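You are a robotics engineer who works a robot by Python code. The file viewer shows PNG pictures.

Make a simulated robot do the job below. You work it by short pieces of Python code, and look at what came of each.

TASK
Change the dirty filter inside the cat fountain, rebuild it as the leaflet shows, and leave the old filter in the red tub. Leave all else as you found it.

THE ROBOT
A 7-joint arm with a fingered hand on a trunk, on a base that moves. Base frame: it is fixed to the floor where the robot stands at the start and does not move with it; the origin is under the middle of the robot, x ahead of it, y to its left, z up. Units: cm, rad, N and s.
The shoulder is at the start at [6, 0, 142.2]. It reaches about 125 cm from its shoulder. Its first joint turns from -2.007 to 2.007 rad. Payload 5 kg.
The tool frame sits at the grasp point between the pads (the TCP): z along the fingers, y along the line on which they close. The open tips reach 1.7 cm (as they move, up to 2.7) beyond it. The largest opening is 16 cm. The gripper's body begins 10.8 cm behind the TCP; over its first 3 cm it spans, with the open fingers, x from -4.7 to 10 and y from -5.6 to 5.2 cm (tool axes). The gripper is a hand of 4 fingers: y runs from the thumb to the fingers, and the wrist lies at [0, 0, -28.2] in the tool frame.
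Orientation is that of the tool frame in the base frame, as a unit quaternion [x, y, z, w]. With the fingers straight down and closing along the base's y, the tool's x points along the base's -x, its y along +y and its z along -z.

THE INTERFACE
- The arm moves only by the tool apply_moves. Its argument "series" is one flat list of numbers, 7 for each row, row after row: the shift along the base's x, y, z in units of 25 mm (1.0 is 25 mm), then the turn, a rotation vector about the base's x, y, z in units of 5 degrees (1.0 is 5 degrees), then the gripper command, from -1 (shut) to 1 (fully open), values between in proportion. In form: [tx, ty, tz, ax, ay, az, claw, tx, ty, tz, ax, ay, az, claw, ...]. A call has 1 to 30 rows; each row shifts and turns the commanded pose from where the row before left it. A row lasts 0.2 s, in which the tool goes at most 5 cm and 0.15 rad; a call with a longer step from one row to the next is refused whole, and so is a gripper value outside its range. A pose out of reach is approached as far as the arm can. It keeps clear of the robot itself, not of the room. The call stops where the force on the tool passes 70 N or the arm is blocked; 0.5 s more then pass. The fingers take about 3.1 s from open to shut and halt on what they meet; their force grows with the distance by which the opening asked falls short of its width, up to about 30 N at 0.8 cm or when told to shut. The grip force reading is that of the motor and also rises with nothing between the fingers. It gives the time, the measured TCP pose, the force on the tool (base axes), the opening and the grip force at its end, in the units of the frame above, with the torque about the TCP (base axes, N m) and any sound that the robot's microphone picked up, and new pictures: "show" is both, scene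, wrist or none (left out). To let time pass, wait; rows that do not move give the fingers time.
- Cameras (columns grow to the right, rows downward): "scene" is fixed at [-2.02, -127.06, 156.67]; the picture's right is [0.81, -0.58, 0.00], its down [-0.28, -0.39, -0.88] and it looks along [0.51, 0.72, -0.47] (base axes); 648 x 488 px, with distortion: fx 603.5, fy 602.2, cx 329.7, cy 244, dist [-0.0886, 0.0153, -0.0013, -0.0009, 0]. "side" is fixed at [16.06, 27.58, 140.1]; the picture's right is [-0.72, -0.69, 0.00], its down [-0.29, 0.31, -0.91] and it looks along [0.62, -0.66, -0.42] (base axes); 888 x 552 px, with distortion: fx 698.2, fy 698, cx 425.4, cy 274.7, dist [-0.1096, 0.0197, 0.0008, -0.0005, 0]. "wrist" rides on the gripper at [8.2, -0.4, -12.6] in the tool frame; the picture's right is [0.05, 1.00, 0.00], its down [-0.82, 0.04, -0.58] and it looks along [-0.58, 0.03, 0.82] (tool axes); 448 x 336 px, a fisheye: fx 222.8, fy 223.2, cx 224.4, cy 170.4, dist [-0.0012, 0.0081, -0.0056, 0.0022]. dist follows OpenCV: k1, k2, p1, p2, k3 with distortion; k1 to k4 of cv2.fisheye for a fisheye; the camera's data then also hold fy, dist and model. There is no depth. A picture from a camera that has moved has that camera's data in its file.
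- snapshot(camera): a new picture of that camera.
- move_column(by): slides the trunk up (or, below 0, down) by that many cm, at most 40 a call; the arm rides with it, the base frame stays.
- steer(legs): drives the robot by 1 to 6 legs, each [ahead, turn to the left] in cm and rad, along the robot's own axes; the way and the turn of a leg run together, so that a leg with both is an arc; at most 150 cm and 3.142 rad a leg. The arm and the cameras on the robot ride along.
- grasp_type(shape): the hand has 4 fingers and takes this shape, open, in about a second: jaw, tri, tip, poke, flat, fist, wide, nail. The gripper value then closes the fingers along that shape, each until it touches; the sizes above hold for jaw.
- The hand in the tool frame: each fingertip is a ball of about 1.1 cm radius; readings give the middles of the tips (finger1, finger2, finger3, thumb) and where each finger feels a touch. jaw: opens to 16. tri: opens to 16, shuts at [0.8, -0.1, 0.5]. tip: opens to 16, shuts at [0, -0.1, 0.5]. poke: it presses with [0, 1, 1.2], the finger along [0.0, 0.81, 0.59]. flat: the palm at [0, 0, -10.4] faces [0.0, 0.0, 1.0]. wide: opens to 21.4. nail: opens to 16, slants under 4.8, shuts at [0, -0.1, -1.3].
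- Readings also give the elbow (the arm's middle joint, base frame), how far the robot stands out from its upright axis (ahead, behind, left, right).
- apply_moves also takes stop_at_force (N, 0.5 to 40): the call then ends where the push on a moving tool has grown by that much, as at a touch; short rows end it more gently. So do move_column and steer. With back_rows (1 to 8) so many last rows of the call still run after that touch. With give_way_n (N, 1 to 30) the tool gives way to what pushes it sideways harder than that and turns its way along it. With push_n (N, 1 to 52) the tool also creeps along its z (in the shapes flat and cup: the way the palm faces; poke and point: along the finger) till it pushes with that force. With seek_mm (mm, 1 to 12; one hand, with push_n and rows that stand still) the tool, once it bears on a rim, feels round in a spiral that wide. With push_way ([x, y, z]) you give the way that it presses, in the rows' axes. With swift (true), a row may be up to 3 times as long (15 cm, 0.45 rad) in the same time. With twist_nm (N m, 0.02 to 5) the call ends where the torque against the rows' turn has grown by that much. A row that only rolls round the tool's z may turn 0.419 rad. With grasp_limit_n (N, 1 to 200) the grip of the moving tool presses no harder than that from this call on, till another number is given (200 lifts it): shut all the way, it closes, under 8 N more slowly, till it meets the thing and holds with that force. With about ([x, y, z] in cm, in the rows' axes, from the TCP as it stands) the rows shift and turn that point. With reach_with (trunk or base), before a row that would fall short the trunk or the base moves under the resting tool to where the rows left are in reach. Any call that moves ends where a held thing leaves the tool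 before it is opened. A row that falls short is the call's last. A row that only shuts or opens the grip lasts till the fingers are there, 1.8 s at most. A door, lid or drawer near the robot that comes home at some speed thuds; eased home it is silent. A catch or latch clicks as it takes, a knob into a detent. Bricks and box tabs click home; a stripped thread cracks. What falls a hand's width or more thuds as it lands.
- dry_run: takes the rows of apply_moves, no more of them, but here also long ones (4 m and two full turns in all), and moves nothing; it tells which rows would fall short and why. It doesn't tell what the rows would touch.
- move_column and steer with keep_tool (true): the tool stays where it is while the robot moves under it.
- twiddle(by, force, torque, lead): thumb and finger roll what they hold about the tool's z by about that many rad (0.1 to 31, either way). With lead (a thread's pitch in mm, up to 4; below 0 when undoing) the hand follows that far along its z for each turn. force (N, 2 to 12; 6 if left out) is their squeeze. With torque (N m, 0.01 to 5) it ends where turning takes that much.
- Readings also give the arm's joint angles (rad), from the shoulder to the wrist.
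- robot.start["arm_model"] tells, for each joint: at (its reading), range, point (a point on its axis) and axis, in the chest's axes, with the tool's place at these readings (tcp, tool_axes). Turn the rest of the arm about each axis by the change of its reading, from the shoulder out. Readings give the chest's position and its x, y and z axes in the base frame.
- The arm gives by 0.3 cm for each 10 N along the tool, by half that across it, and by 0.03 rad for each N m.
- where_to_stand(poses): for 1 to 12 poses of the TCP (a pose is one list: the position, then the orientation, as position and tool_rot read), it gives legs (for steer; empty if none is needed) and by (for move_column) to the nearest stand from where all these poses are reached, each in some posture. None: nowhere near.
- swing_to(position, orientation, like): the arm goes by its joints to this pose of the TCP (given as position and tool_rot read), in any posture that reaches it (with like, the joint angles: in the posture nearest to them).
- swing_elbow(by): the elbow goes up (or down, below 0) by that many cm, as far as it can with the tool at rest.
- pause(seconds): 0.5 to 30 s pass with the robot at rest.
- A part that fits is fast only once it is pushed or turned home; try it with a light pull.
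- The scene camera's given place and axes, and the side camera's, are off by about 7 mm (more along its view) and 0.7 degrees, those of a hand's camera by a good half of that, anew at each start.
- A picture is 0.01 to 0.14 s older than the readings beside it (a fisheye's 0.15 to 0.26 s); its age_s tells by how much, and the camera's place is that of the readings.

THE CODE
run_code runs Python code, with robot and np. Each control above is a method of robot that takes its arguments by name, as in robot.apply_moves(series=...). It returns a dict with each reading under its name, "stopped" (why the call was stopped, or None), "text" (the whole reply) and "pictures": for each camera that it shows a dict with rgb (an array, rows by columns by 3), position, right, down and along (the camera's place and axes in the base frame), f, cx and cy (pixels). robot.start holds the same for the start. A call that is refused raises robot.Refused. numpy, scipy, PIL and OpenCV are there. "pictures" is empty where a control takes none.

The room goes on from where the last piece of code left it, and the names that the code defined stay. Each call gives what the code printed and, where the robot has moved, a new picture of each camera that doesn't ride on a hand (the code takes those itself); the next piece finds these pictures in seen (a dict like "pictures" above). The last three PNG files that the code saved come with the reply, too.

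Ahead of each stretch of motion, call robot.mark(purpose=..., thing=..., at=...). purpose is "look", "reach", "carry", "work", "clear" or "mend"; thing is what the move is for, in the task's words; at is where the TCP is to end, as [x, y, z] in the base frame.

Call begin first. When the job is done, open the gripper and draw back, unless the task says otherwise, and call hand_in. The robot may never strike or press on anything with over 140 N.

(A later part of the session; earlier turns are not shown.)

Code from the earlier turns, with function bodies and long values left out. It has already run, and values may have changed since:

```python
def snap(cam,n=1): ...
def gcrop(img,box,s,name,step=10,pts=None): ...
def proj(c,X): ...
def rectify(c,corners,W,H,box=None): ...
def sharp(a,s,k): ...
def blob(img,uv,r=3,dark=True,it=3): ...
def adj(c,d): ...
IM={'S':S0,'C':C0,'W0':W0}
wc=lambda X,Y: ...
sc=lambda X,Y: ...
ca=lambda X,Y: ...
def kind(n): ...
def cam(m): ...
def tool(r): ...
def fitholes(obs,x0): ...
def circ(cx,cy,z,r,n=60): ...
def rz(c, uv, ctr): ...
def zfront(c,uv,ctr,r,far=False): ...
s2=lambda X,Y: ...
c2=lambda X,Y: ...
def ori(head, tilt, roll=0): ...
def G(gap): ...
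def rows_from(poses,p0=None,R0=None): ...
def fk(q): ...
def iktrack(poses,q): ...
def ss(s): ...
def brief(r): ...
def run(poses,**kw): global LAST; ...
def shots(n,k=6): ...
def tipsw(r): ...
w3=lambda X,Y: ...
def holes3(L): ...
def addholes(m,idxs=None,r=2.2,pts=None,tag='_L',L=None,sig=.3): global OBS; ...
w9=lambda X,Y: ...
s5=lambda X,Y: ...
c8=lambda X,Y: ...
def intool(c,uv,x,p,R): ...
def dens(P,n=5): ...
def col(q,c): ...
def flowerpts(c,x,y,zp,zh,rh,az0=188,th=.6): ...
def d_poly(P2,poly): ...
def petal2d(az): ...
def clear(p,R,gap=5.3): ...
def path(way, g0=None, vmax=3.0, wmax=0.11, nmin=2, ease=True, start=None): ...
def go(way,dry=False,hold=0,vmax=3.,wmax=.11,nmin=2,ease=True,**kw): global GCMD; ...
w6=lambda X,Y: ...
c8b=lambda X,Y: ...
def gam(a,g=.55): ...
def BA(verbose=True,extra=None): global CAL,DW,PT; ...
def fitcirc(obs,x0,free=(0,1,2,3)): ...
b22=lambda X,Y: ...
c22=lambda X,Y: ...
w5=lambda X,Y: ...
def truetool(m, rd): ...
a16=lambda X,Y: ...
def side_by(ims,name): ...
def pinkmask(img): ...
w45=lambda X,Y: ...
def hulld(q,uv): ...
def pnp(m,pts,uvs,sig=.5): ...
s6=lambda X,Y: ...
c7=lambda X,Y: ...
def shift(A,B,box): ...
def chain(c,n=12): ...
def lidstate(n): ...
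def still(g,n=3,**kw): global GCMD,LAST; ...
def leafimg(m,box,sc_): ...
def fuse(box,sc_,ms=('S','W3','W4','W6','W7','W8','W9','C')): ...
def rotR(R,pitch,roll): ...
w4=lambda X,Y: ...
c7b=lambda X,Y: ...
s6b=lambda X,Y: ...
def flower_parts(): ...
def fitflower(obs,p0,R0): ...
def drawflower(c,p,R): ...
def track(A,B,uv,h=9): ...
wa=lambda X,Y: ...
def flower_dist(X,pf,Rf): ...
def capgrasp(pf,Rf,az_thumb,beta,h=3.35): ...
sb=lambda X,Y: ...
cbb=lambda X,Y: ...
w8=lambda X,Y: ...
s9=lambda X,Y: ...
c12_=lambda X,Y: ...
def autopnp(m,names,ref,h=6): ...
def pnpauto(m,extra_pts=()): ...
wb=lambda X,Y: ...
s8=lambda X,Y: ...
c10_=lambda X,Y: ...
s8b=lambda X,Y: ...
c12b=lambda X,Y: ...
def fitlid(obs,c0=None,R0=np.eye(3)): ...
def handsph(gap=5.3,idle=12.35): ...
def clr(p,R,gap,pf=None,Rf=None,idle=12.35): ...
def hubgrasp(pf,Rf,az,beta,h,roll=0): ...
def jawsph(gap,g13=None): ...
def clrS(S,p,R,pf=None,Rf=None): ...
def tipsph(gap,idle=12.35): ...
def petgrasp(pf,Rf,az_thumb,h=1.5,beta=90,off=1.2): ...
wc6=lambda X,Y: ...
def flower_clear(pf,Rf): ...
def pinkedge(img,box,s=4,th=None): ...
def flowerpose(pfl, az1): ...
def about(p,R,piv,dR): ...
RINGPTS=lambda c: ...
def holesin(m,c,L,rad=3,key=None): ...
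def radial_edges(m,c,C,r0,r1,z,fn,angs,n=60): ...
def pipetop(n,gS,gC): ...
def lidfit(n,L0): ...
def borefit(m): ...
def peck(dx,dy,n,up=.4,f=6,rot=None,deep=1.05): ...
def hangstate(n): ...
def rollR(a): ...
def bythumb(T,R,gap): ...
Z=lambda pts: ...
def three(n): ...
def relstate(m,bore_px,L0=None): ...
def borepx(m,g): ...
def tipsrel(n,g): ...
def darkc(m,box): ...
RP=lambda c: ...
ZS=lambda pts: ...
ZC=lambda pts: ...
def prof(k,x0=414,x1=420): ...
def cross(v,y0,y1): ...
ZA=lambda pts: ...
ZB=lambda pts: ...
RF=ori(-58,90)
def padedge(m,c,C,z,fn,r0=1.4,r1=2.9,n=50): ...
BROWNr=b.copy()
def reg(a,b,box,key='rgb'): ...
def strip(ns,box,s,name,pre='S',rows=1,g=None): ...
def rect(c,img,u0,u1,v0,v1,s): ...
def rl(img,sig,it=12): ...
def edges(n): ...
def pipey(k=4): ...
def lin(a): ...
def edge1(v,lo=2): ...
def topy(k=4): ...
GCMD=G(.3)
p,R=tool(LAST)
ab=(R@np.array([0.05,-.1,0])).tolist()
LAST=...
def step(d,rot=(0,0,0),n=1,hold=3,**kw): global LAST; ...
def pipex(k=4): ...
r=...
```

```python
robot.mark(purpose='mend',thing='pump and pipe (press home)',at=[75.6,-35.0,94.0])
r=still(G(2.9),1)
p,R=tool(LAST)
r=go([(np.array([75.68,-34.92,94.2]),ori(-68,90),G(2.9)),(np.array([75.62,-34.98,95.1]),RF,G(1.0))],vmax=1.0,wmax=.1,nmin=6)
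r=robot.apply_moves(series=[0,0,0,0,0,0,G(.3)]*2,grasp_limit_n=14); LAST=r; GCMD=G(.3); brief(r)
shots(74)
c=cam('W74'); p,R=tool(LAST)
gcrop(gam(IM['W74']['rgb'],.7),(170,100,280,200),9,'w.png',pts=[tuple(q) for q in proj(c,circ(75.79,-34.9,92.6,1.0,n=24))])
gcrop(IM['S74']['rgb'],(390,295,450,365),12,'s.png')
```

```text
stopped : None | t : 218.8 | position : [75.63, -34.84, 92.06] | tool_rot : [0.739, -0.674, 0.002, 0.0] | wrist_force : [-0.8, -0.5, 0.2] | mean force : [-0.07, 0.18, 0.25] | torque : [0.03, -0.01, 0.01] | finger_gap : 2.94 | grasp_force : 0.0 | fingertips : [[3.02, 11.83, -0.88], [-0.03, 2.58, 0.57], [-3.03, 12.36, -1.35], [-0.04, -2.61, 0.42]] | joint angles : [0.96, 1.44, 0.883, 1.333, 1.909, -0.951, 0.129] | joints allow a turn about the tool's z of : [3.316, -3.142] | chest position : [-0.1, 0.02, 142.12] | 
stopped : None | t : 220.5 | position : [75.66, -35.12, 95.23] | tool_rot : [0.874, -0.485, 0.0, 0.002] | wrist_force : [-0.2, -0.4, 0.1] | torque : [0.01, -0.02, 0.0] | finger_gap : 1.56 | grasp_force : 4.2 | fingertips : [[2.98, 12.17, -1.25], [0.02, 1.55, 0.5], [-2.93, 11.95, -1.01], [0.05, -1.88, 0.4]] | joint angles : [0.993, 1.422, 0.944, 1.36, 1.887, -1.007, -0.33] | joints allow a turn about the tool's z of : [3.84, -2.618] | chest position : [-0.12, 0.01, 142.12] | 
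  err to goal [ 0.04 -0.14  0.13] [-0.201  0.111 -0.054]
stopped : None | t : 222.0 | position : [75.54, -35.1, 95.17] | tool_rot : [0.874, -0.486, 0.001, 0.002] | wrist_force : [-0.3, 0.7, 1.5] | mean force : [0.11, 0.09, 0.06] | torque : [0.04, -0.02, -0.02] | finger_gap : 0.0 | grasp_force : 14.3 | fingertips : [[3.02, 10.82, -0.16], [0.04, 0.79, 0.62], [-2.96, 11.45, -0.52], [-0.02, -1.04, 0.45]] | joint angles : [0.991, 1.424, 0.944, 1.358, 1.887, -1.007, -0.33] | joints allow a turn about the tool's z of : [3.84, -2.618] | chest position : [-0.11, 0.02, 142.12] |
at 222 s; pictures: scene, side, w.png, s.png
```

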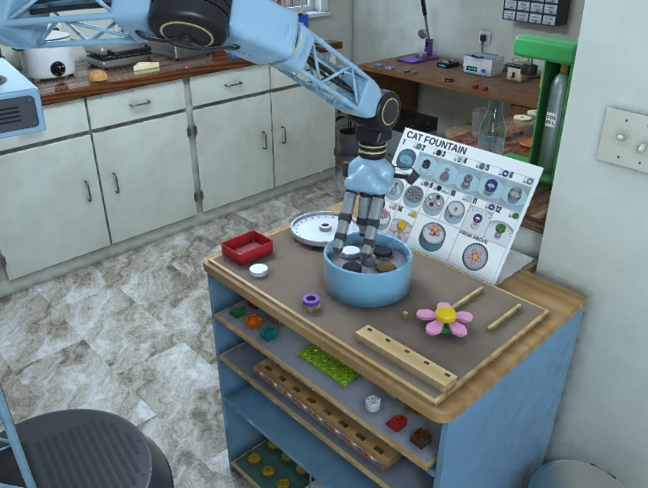

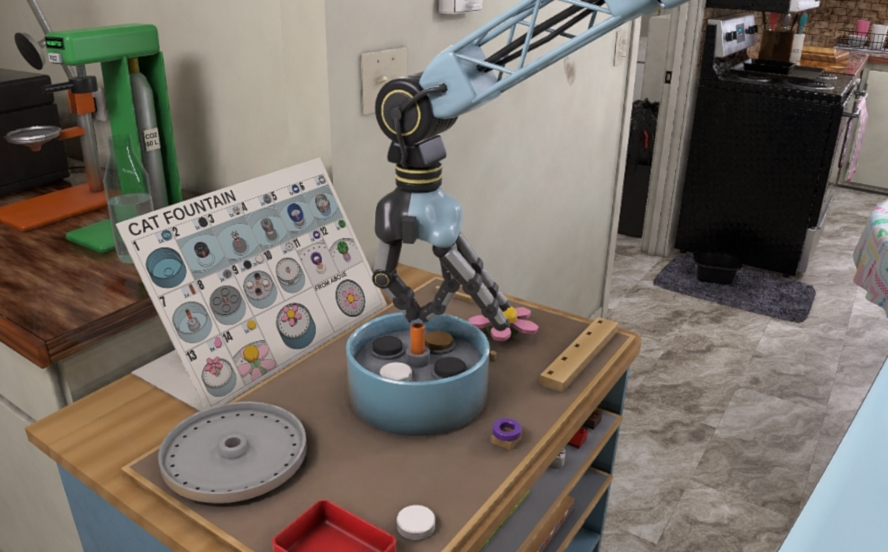

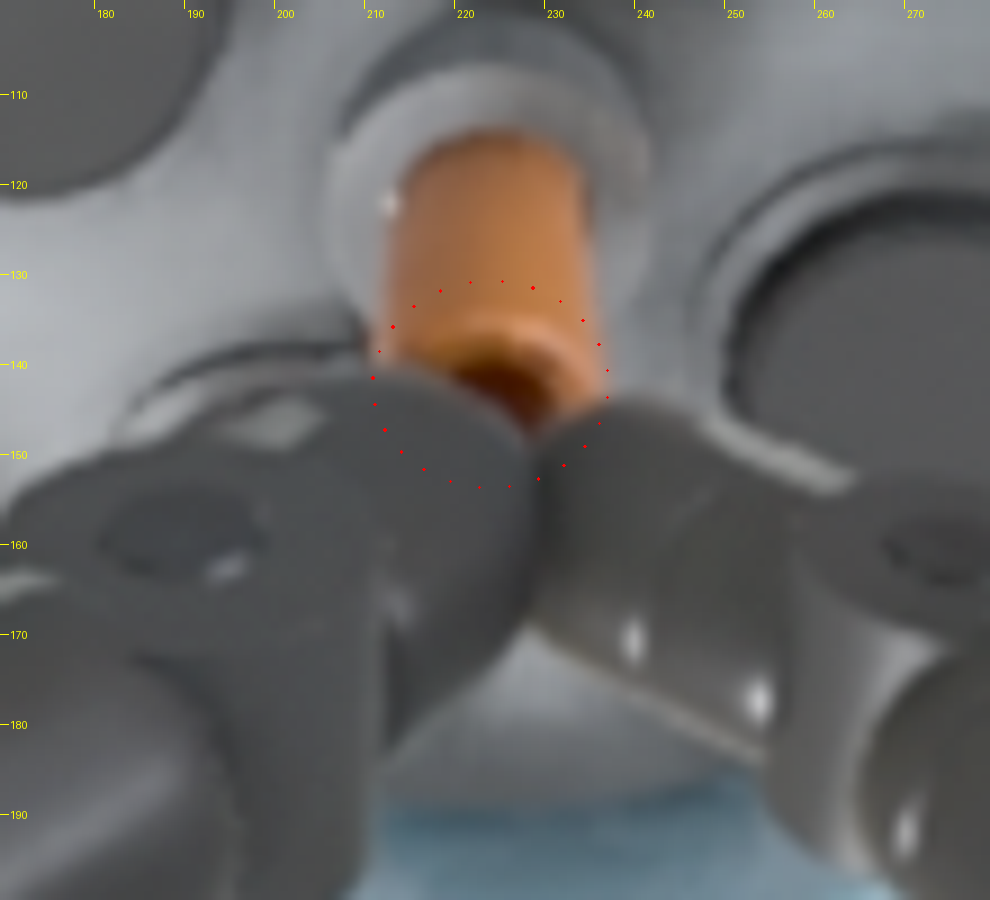

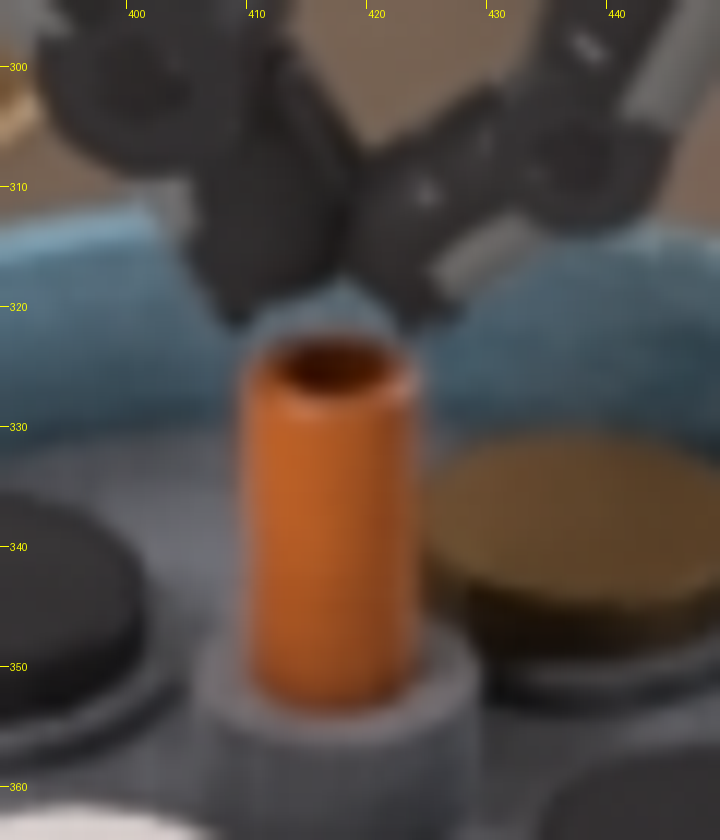

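```python
r=robot.apply_moves(series=[-.03/2.5,.05/2.5,-.3/2.5,0,0,0,GCMD]*2); LAST=r; brief(r)
r=robot.apply_moves(series=[0,0,0,0,0,0,GCMD]*6,push_n=35); LAST=r; brief(r); print(r['text'][-300:])
shots(75)
strip([74,75,64],(395,295,445,365),9,'s.png')
for n in (64,65,74,75):
    a=IM['S%d'%n]['rgb'].astype(float)
    print(n,np.round(a[322:333,416:419,0].mean(1)))
```

```text
stopped : None | t : 222.9 | position : [75.55, -35.0, 94.54] | tool_rot : [0.874, -0.486, 0.001, 0.002] | wrist_force : [1.0, 0.7, -0.2] | torque : [0.01, -0.04, -0.02] | finger_gap : 0.0 | grasp_force : 14.6 | fingertips : [[2.98, 10.54, 0.04], [0.04, 0.79, 0.62], [-3.04, 10.19, 0.26], [-0.02, -1.04, 0.45]] | joint angles : [0.991, 1.429, 0.939, 1.356, 1.883, -1.002, -0.326] | joints allow a turn about the tool's z of : [3.84, -2.618] | chest position : [-0.1, 0.01, 142.12] | 
stopped : None | t : 224.6 | position : [75.59, -34.93, 94.2] | tool_rot : [0.874, -0.486, 0.002, 0.001] | wrist_force : [-2.3, -1.5, 33.3] | mean force : [-1.44, 0.05, 24.13] | torque : [0.09, 0.09, 0.0] | finger_gap : 0.22 | grasp_force : 12.9 | fingertips : [[2.99, 11.14, -0.36], [0.02, 0.82, 0.34], [-2.99, 10.4, -0.02], [0.01, -1.01, 0.34]] | touch : [None, [-0.13, 0.31, 1.24], None, [0.06, -0.69, 1.18]] | joint angles : [0.986, 1.44, 0.937, 1.344, 1.88, -0.997, -0.33] | joints allow a turn about the tool's z of : [3.84, -2.618] | chest position : [-0.09, -0.05, 142.14] | 
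7]
joints allow a turn about the tool's z of: [3.84, -2.618]
trunk travel left (down, up): [-77.6, 21.4]
robot x, y, heading: [-0.21, 0.1, -0.005]
stands out: [82.5, 31.0, 35.0, 48.5]
chest position: [-0.09, -0.05, 142.14]
chest axes: [[1.0, 0.0, 0.0017], [0.0, 1.0, -0.0007], [-0.0017, 0.0007, 1.0]]
64 [ 39.  43.  38.  25.  23.  51. 115. 173. 178. 172. 172.]
65 [104. 120. 101.  83.  79.  92. 144. 193. 189. 176. 176.]
74 [ 99.  78.  58.  55.  57.  85. 145. 172. 173. 173. 173.]
75 [ 34.  39.  38.  31.  23.  33.  84. 147. 173. 172. 171.]
at 225 s; pictures: scene, side, s.png
```

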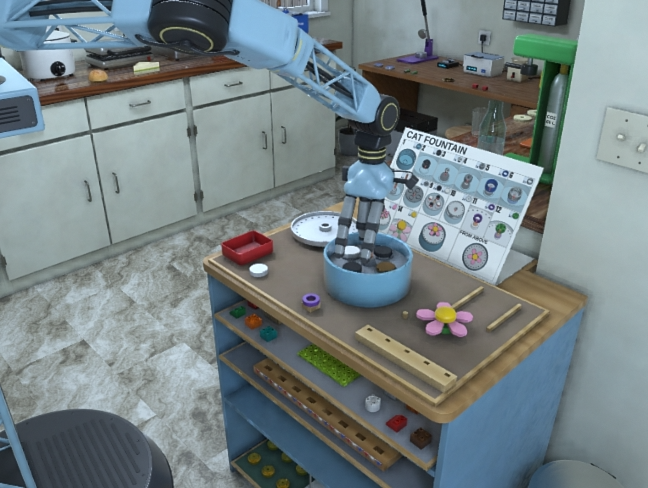

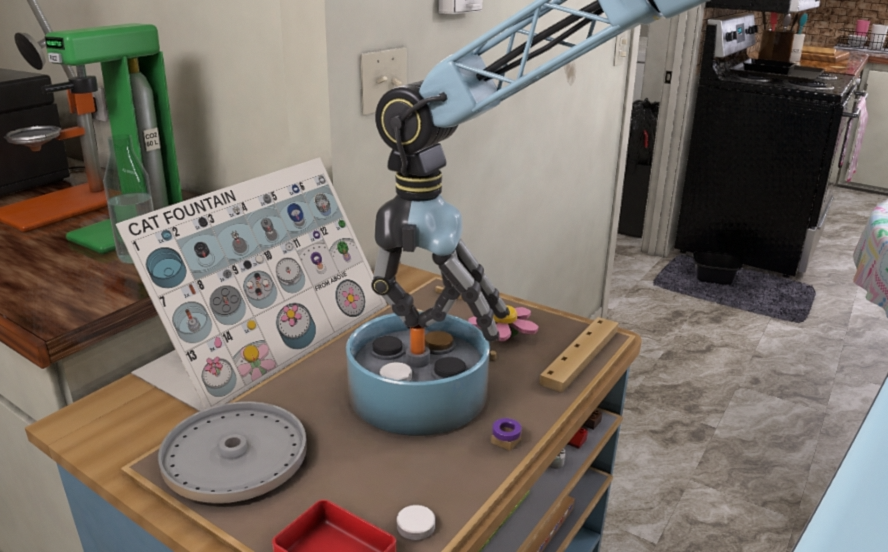

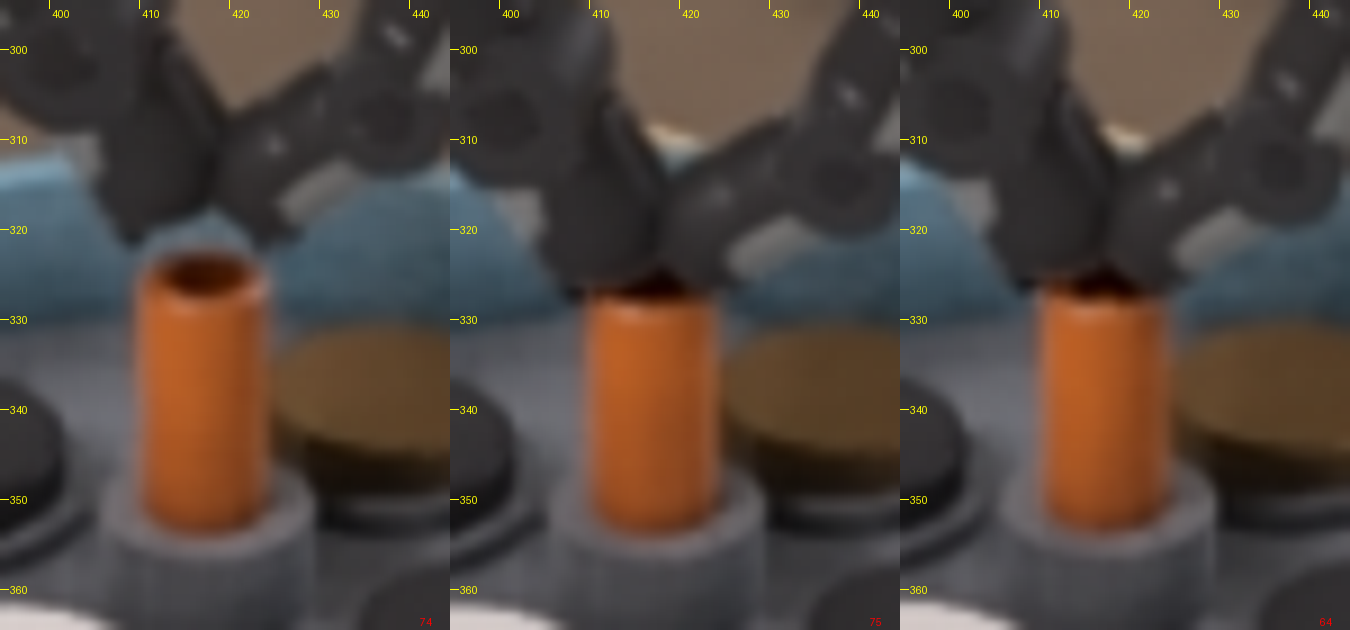

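```python
B=np.array(BROWNr); print(B)
# clearance of the hand at the pad pinch
def clear_bowl(S):
    r=np.hypot(S[:,0]-75.75,S[:,1]+34.9); dr=np.maximum(np.abs(r-9.9)-.3,0); dz=np.maximum(S[:,2]-89.75,0)
    d1=np.hypot(dr,dz)-S[:,3]
    d2=np.hypot(np.maximum(r-1,0),np.maximum(S[:,2]-92.6,0))-S[:,3]
    d3=np.min([np.hypot(np.maximum(np.hypot(S[:,0]-c[0],S[:,1]-c[1])-2.2,0),np.maximum(S[:,2]-88,0))-S[:,3] for c in((81.1,-34.1),(70.46,-36.0),(74.85,-29.65))],0)
    return d1.min().round(2),d2.min().round(2),d3.min().round(2)
for h in (-50,-58,-66,-74):
  for gap,idle in((5.4,12.35),(4.3,10.4),(4.3,9.5)):
    S=tipsph(gap,idle).copy(); Rr=ori(h,90); S[:,:3]=np.array([B[0],B[1],88.68])+S[:,:3]@Rr.T
    print(h,gap,idle,clear_bowl(S))
robot.mark(purpose='reach',thing='dirty filter',at=[76.7,-40.1,88.7])
p,R=tool(LAST)
p1=p+[0,0,1.1]
ps=path([(np.array([75.9,-36.3,95.4]),RF,G(2.5)),(np.array([76.6,-39.7,93.6]),RF,G(5.0)),(np.array([76.7,-40.1,91.3]),RF,G(5.5))],vmax=1.3,start=(p1,R))
rows=[0,0,.9/2.5,0,0,0,GCMD,0,0,1.2/2.5,0,0,0,GCMD]+rows_from(ps,p1,R)+[0,0,0,0,0,0,G(5.5)]
r=robot.apply_moves(series=rows); LAST=r; GCMD=G(5.5); brief(r)
shots(76)
c=cam('W76')
gcrop(gam(IM['W76']['rgb'],.7),(140,80,310,220),7,'w.png',pts=[tuple(q) for q in proj(c,circ(B[0],B[1],B[2],2.2,n=36))])
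gcrop(IM['S76']['rgb'],(370,280,510,380),9,'s.png')
print(topy())
```

```text
[ 76.65  -40.132  87.937   2.191]
-50 5.4 12.35 (np.float64(-0.22), np.float64(2.46), np.float64(0.3))
-50 4.3 10.4 (np.float64(0.19), np.float64(2.34), np.float64(0.76))
-50 4.3 9.5 (np.float64(0.19), np.float64(2.34), np.float64(0.76))
-58 5.4 12.35 (np.float64(0.12), np.float64(2.98), np.float64(0.61))
-58 4.3 10.4 (np.float64(0.28), np.float64(2.81), np.float64(1.01))
-58 4.3 9.5 (np.float64(0.28), np.float64(2.81), np.float64(1.01))
-66 5.4 12.35 (np.float64(0.5), np.float64(3.49), np.float64(1.02))
-66 4.3 10.4 (np.float64(-0.26), np.float64(3.26), np.float64(1.34))
-66 4.3 9.5 (np.float64(-0.26), np.float64(3.26), np.float64(1.34))
-74 5.4 12.35 (np.float64(0.92), np.float64(3.96), np.float64(1.5))
-74 4.3 10.4 (np.float64(-0.8), np.float64(3.68), np.float64(1.74))
-74 4.3 9.5 (np.float64(-0.8), np.float64(3.68), np.float64(1.74))
stopped : None | t : 227.3 | position : [76.69, -40.14, 90.65] | tool_rot : [0.874, -0.485, -0.003, 0.0] | wrist_force : [0.4, -0.1, -0.2] | torque : [0.0, -0.01, -0.02] | finger_gap : 5.3 | grasp_force : 0.0 | fingertips : [[3.0, 12.48, -1.45], [0.05, 3.67, 0.52], [-2.94, 12.53, -1.49], [0.02, -3.85, 0.42]] | joint angles : [0.979, 1.52, 0.934, 1.178, 1.902, -1.019, -0.471] | joints allow a turn about the tool's z of : [3.84, -2.443] | chest position : [-0.04, -0.0, 142.09] | 
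321.25
at 227 s; pictures: scene, side, w.png, s.png
```

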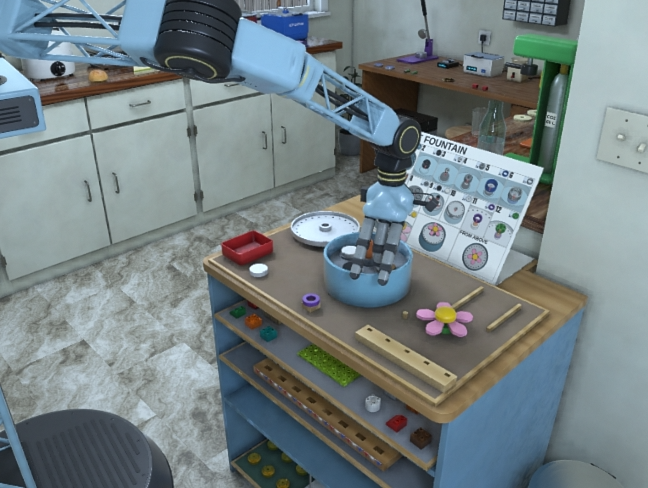

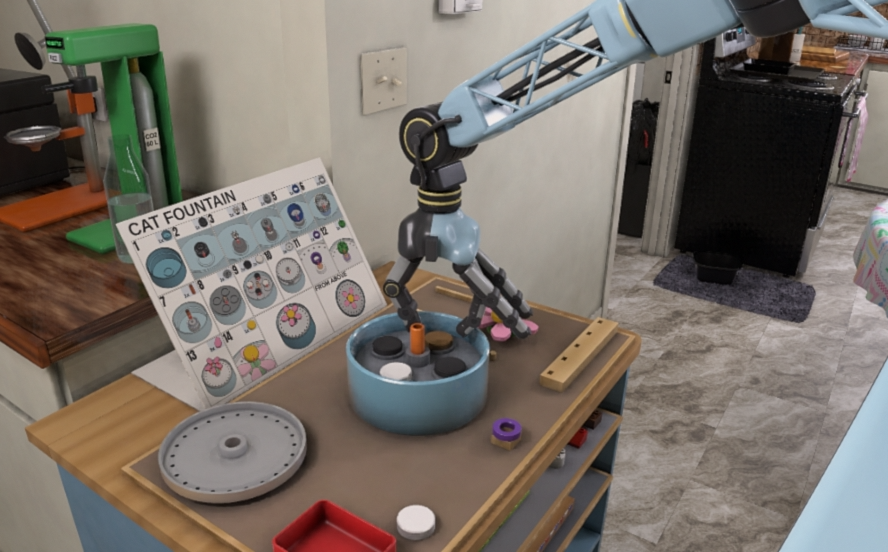

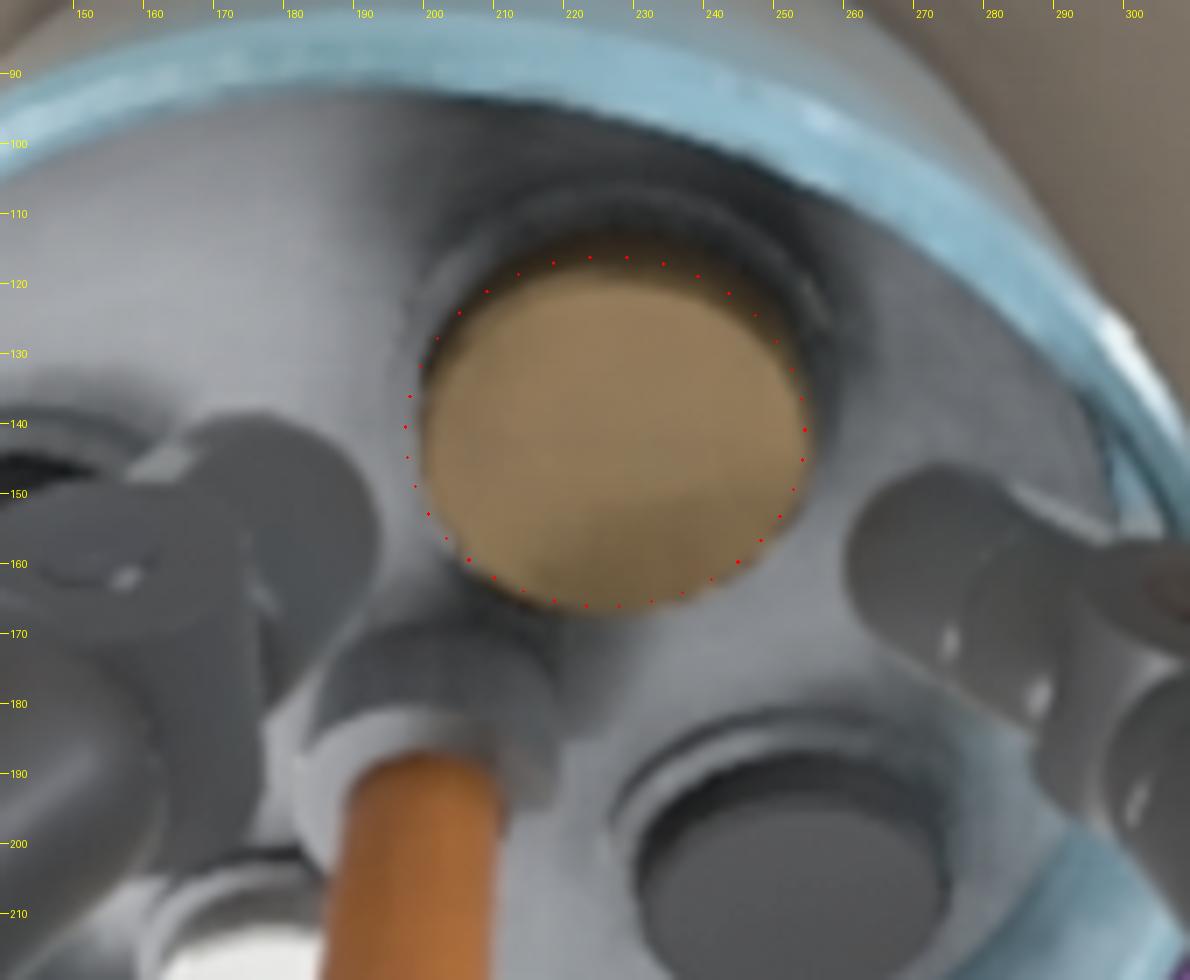

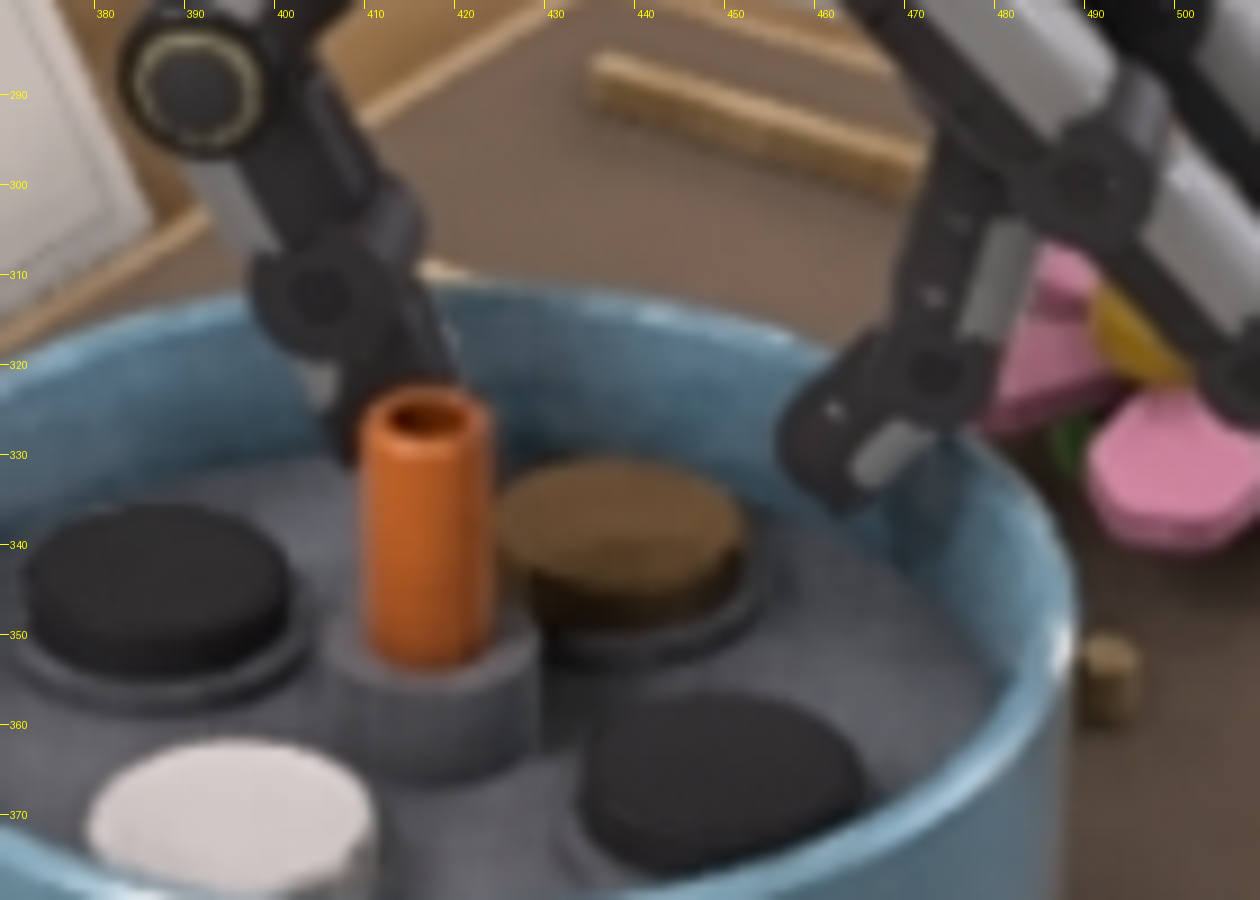

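```python
c=cam('W76'); p,R=tool(LAST)
E=padedge('W76',c,(76.55,-40.05),87.95,lambda s:s[:,0]-s[:,2])
E=E[E[:,1]>135]
x,res=fitcirc([(c,E)],[76.6,-40.1,87.95,2.2],free=(0,1,2)); print(x,res,(R.T@(x[:3]-p)).round(2))
x,res=fitcirc([(c,E)],[76.6,-40.1,87.95,2.2],free=(0,1)); print(x,res,(R.T@(x[:3]-p)).round(2))
print(pipetop(76,(417,326),(368.2,240)) )
RP=ori(-61,90)
for gap,idle in((5.2,12.35),(4.3,10.4)):
    S=tipsph(gap,idle).copy(); S[:,:3]=np.array([x[0],x[1],88.68])+RP[:,1]*.08+S[:,:3]@RP.T
    print(gap,idle,clear_bowl(S))
```

```text
[ 76.405 -39.979  87.738   2.2  ] [ 0.2  0.1 -0.3  0.   0.1 -0.2 -0.3 -0.1  0.2  0.2  0.2 -0.   0.2 -0.1  0.  -0.  -0.1 -0. ] [-0.27  0.15  2.91]
[ 76.5   -40.105  87.95    2.2  ] [ 0.7  0.5  0.   0.2  0.2 -0.1 -0.3 -0.1  0.1  0.1  0.1 -0.1  0.2  0.   0.2  0.2  0.3  0.5] [-0.12  0.13  2.7 ]
(array([ 75.94, -34.77,  92.18]), array([415.5, 326.2]), array([368.2, 242.4]), [[0.8, 1.5], [0.5, -0.9]])
5.2 12.35 (np.float64(0.24), np.float64(2.97), np.float64(0.9))
4.3 10.4 (np.float64(0.24), np.float64(2.83), np.float64(1.21))
at 227 s; pictures: none, as the robot has not moved
```

```python
r=go([(np.array([76.43,-40.09,89.6]),RP,G(5.1)),(np.array([76.43,-40.09,89.0]),RP,G(5.1))],vmax=.5,nmin=4,stop_at_force=2)
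if not r['stopped']:
    r=robot.apply_moves(series=[0,0,-.1/2.5,0,0,0,GCMD]*7,stop_at_force=2); LAST=r; brief(r)
shots(77)
c=cam('W77')
gcrop(gam(IM['W77']['rgb'],.7),(150,90,320,220),7,'w.png')
gcrop(IM['S77']['rgb'],(390,290,510,380),10,'s.png')
```

```text
stopped : stopped in row 5: the force on the tool changed by as much as was asked; the commanded pose now lies on the row's line, as far along as the tool got | t : 229.0 | position : [76.32, -40.01, 89.39] | tool_rot : [0.862, -0.507, 0.002, 0.002] | wrist_force : [-0.6, 0.4, 0.8] | torque : [-0.06, 0.06, -0.03] | finger_gap : 5.15 | grasp_force : 0.0 | fingertips : [[2.99, 12.56, -1.58], [-0.02, 3.51, 0.59], [-3.07, 12.33, -1.36], [0.03, -3.83, 0.46]] | touch : [None, [0.52, 5.85, -0.49], None, None] | joint angles : [0.976, 1.531, 0.918, 1.178, 1.892, -0.995, -0.414] | joints allow a turn about the tool's z of : [3.84, -2.618] | chest position : [-0.03, 0.02, 142.09] | stopped in row 5 : the force on the tool changed by as much as was asked; the commanded pose now lies on the row's line, as far along as the tool got | 
  err to goal [-0.11  0.08  0.39] [-0.314 -0.081  0.075]
at 229 s; pictures: scene, side, w.png, s.png
```

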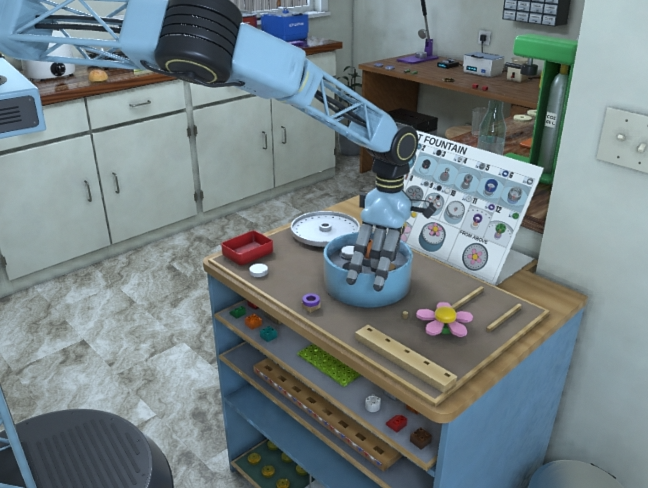

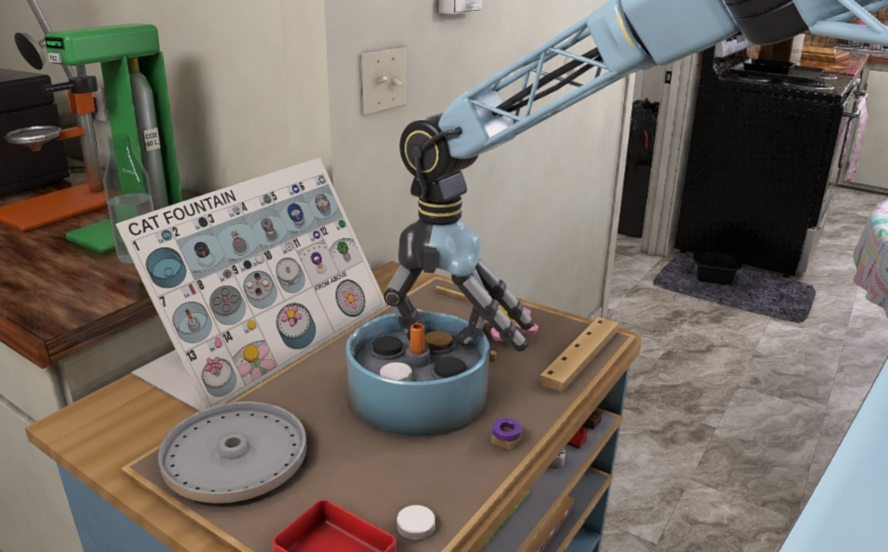

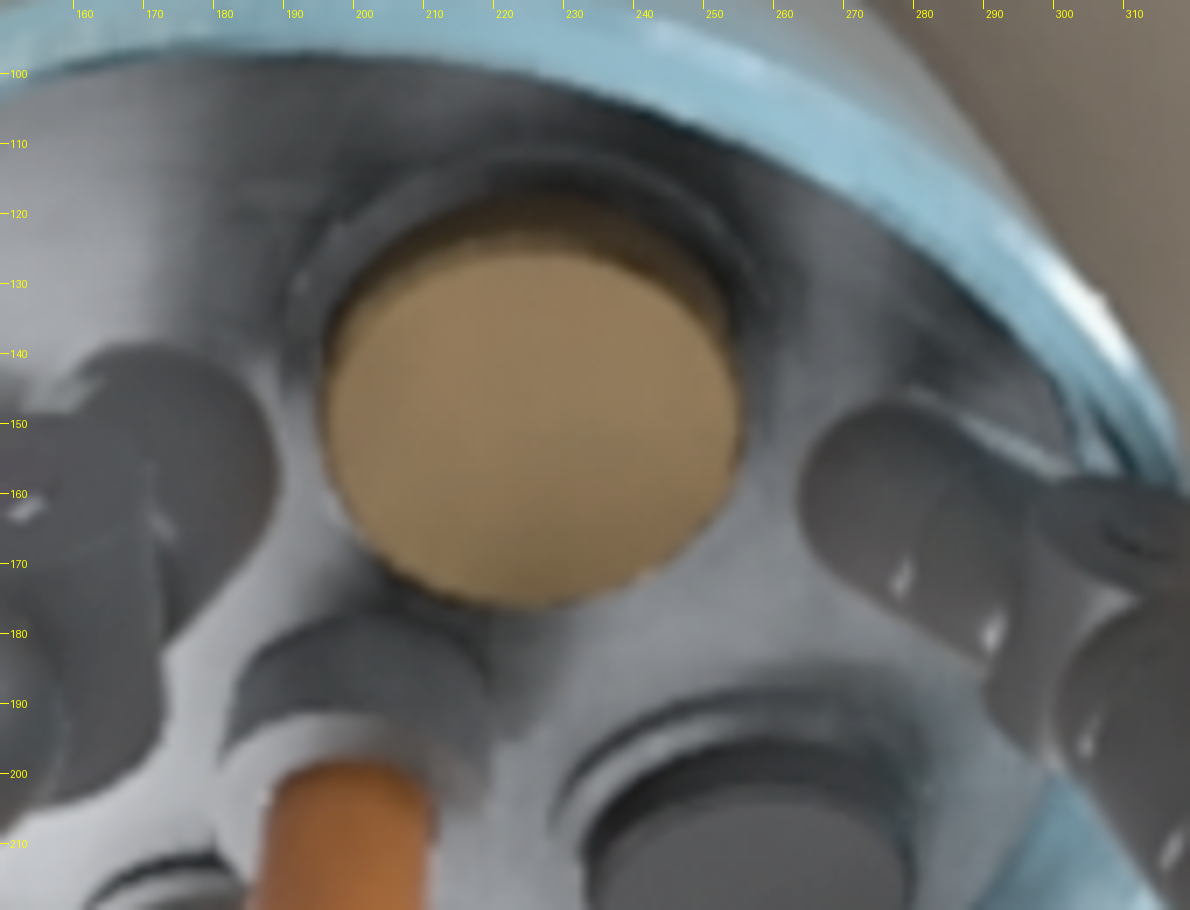

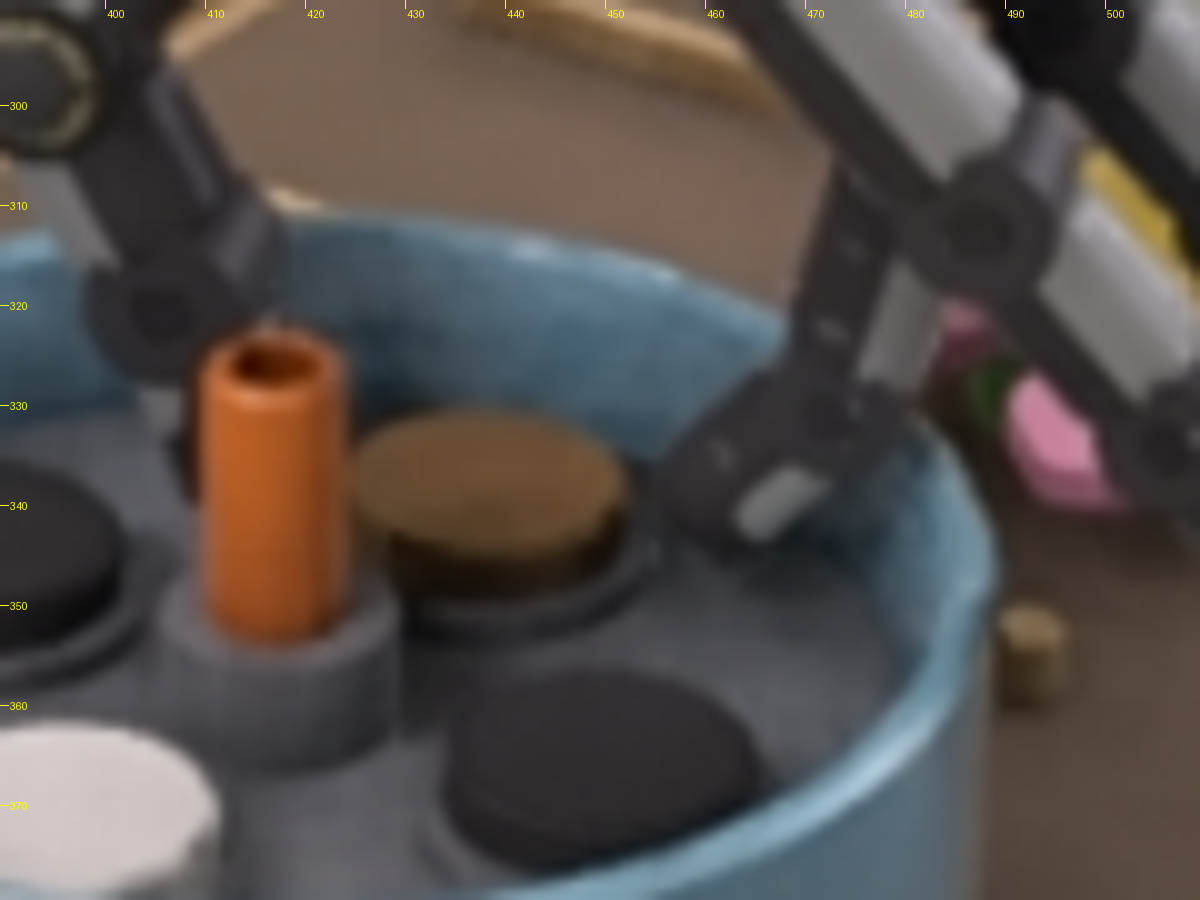

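```python
c=cam('W77'); p,R=tool(LAST)
E=padedge('W77',c,(76.45,-40.05),87.9,lambda s:s[:,0]-s[:,2]); E=E[E[:,1]>142]
x,res=fitcirc([(c,E)],[76.5,-40.1,87.9,2.2],free=(0,1,2)); print(x,res,(R.T@(x[:3]-p)).round(2))
x,res=fitcirc([(c,E)],[76.5,-40.1,87.9,2.2],free=(0,1)); print(x,res,(R.T@(x[:3]-p)).round(2))
RP=ori(-70,90); t=x[:3]+RP[:,1]*.08; print(t)
r=go([(np.array([t[0],t[1],89.45]),ori(-66,90),G(4.75)),(np.array([t[0],t[1],89.15]),RP,G(4.75))],vmax=.3,wmax=.05,nmin=4,stop_at_force=2)
if not r['stopped']:
    r=robot.apply_moves(series=[0,0,-.1/2.5,0,0,0,GCMD]*8,stop_at_force=2); LAST=r; brief(r)
shots(78)
gcrop(gam(IM['W78']['rgb'],.7),(150,90,320,220),7,'w.png')
gcrop(IM['S78']['rgb'],(390,290,510,380),10,'s.png')
```

```text
[ 76.406 -39.95   87.852   2.2  ] [ 0.   0.1  0.2  0.2 -0.2 -0.4 -0.5 -0.1  0.   0.4  0.1 -0.1  0.2  0.4 -0.4  0.   0.  -0.2] [-0.02 -0.11  1.54]
[ 76.427 -39.981  87.9     2.2  ] [ 0.1  0.3  0.3  0.2 -0.1 -0.4 -0.5 -0.1  0.   0.4  0.1 -0.1  0.2  0.4 -0.3  0.1  0.1 -0. ] [ 0.02 -0.11  1.49]
[ 76.352 -40.008  87.9  ]
stopped : None | t : 230.2 | position : [76.45, -39.99, 89.11] | tool_rot : [0.818, -0.575, 0.0, -0.001] | wrist_force : [-0.5, -0.5, -0.2] | torque : [-0.02, -0.06, -0.01] | finger_gap : 4.91 | grasp_force : 0.0 | fingertips : [[2.99, 12.56, -1.58], [-0.01, 3.41, 0.57], [-2.97, 12.24, -1.29], [0.12, -3.77, 0.34]] | joint angles : [0.972, 1.529, 0.906, 1.176, 1.908, -0.984, -0.26] | joints allow a turn about the tool's z of : [3.665, -2.618] | chest position : [-0.05, -0.0, 142.09] | 
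  err to goal [ 0.098  0.018 -0.04 ] [ 0.094 -0.066 -0.209]
stopped : stopped in row 7: the force on the tool changed by as much as was asked; the commanded pose now lies on the row's line, as far along as the tool got | t : 232.1 | position : [76.4, -40.21, 88.54] | tool_rot : [0.818, -0.575, 0.001, 0.0] | wrist_force : [0.0, 0.1, 1.6] | torque : [0.0, -0.01, -0.03] | finger_gap : 4.9 | grasp_force : 0.1 | fingertips : [[2.99, 12.56, -1.58], [-0.01, 3.41, 0.57], [-2.97, 12.24, -1.29], [0.12, -3.77, 0.34]] | touch : [None, None, None, [-0.04, -4.14, 1.85]] | joint angles : [0.97, 1.536, 0.906, 1.168, 1.908, -0.981, -0.264] | joints allow a turn about the tool's z of : [3.665, -2.618] | chest position : [-0.04, 0.01, 142.09] | stopped in row 7 : the force on the tool changed by as much as was asked; the commanded pose now lies on the row's line, as far along as the tool got |
at 232 s; pictures: scene, side, w.png, s.png
```

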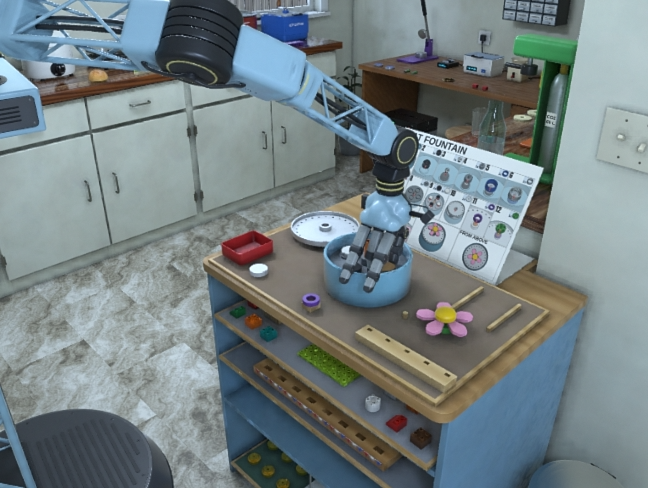

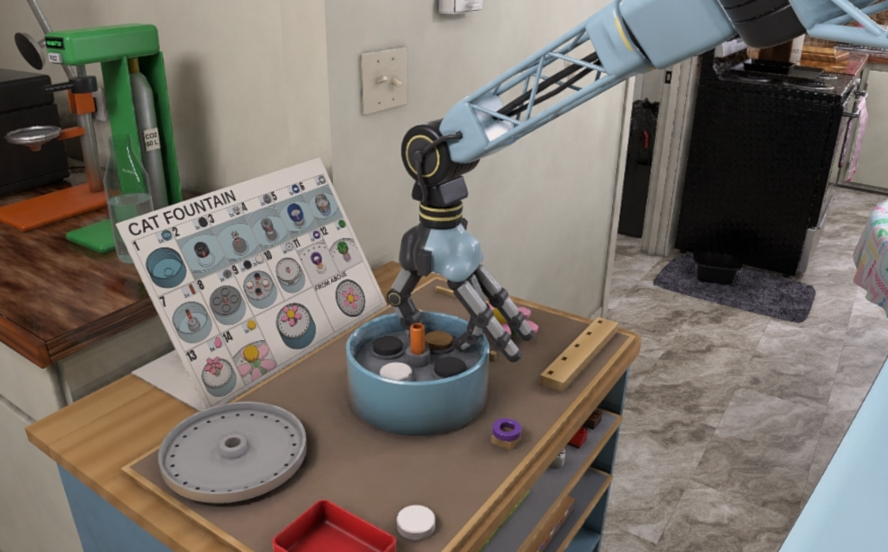

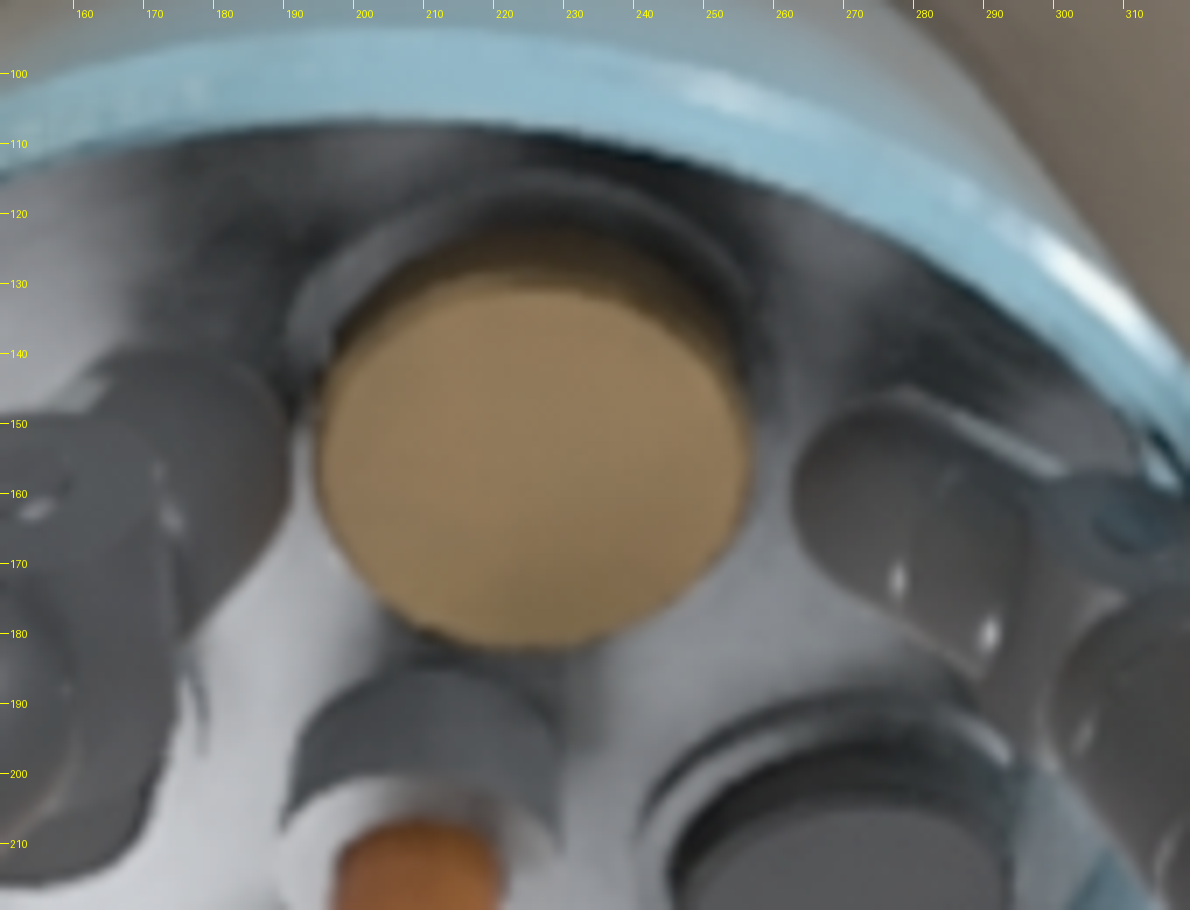

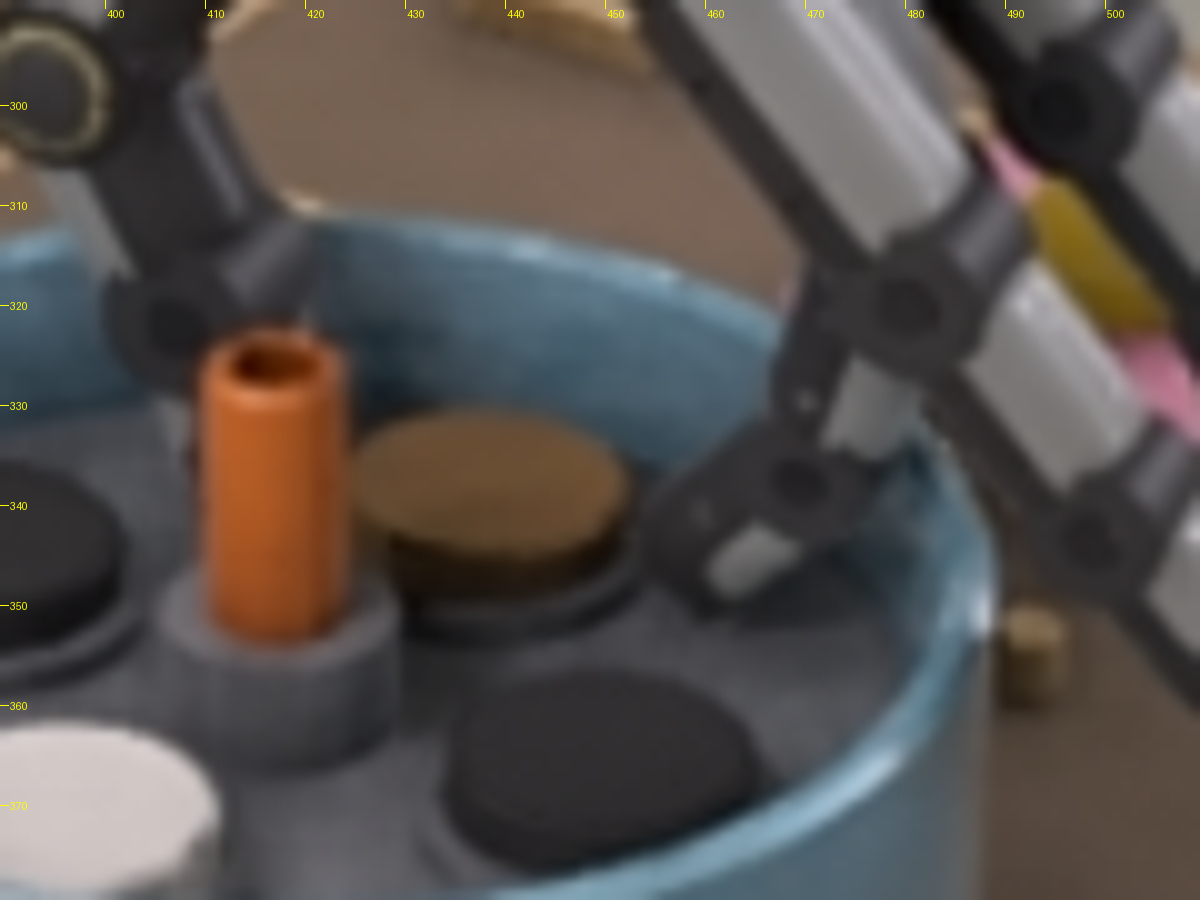

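```python
r=robot.apply_moves(series=[0,0,0,0,0,0,G(3.4)]*4,grasp_limit_n=2.5); LAST=r; GCMD=G(3.4); brief(r)
shots(79)
gcrop(gam(IM['W79']['rgb'],.7),(150,90,320,220),7,'w.png')
gcrop(IM['S79']['rgb'],(400,290,530,380),9,'s.png')
```

```text
stopped : None | t : 233.4 | position : [76.41, -40.21, 88.53] | tool_rot : [0.818, -0.575, 0.001, -0.001] | wrist_force : [0.5, -0.2, 1.4] | mean force : [0.6, 0.25, 0.99] | torque : [0.01, -0.05, 0.0] | finger_gap : 4.25 | grasp_force : 2.4 | fingertips : [[2.94, 11.63, -0.78], [-0.01, 3.13, 0.64], [-3.0, 11.74, -0.85], [-0.03, -3.33, 0.42]] | touch : [None, [-0.02, 2.25, 0.7], None, [0.08, -2.56, 0.85]] | joint angles : [0.97, 1.536, 0.906, 1.168, 1.906, -0.981, -0.264] | joints allow a turn about the tool's z of : [3.665, -2.618] | chest position : [-0.03, 0.01, 142.09] |
at 233 s; pictures: scene, side, w.png, s.png
```

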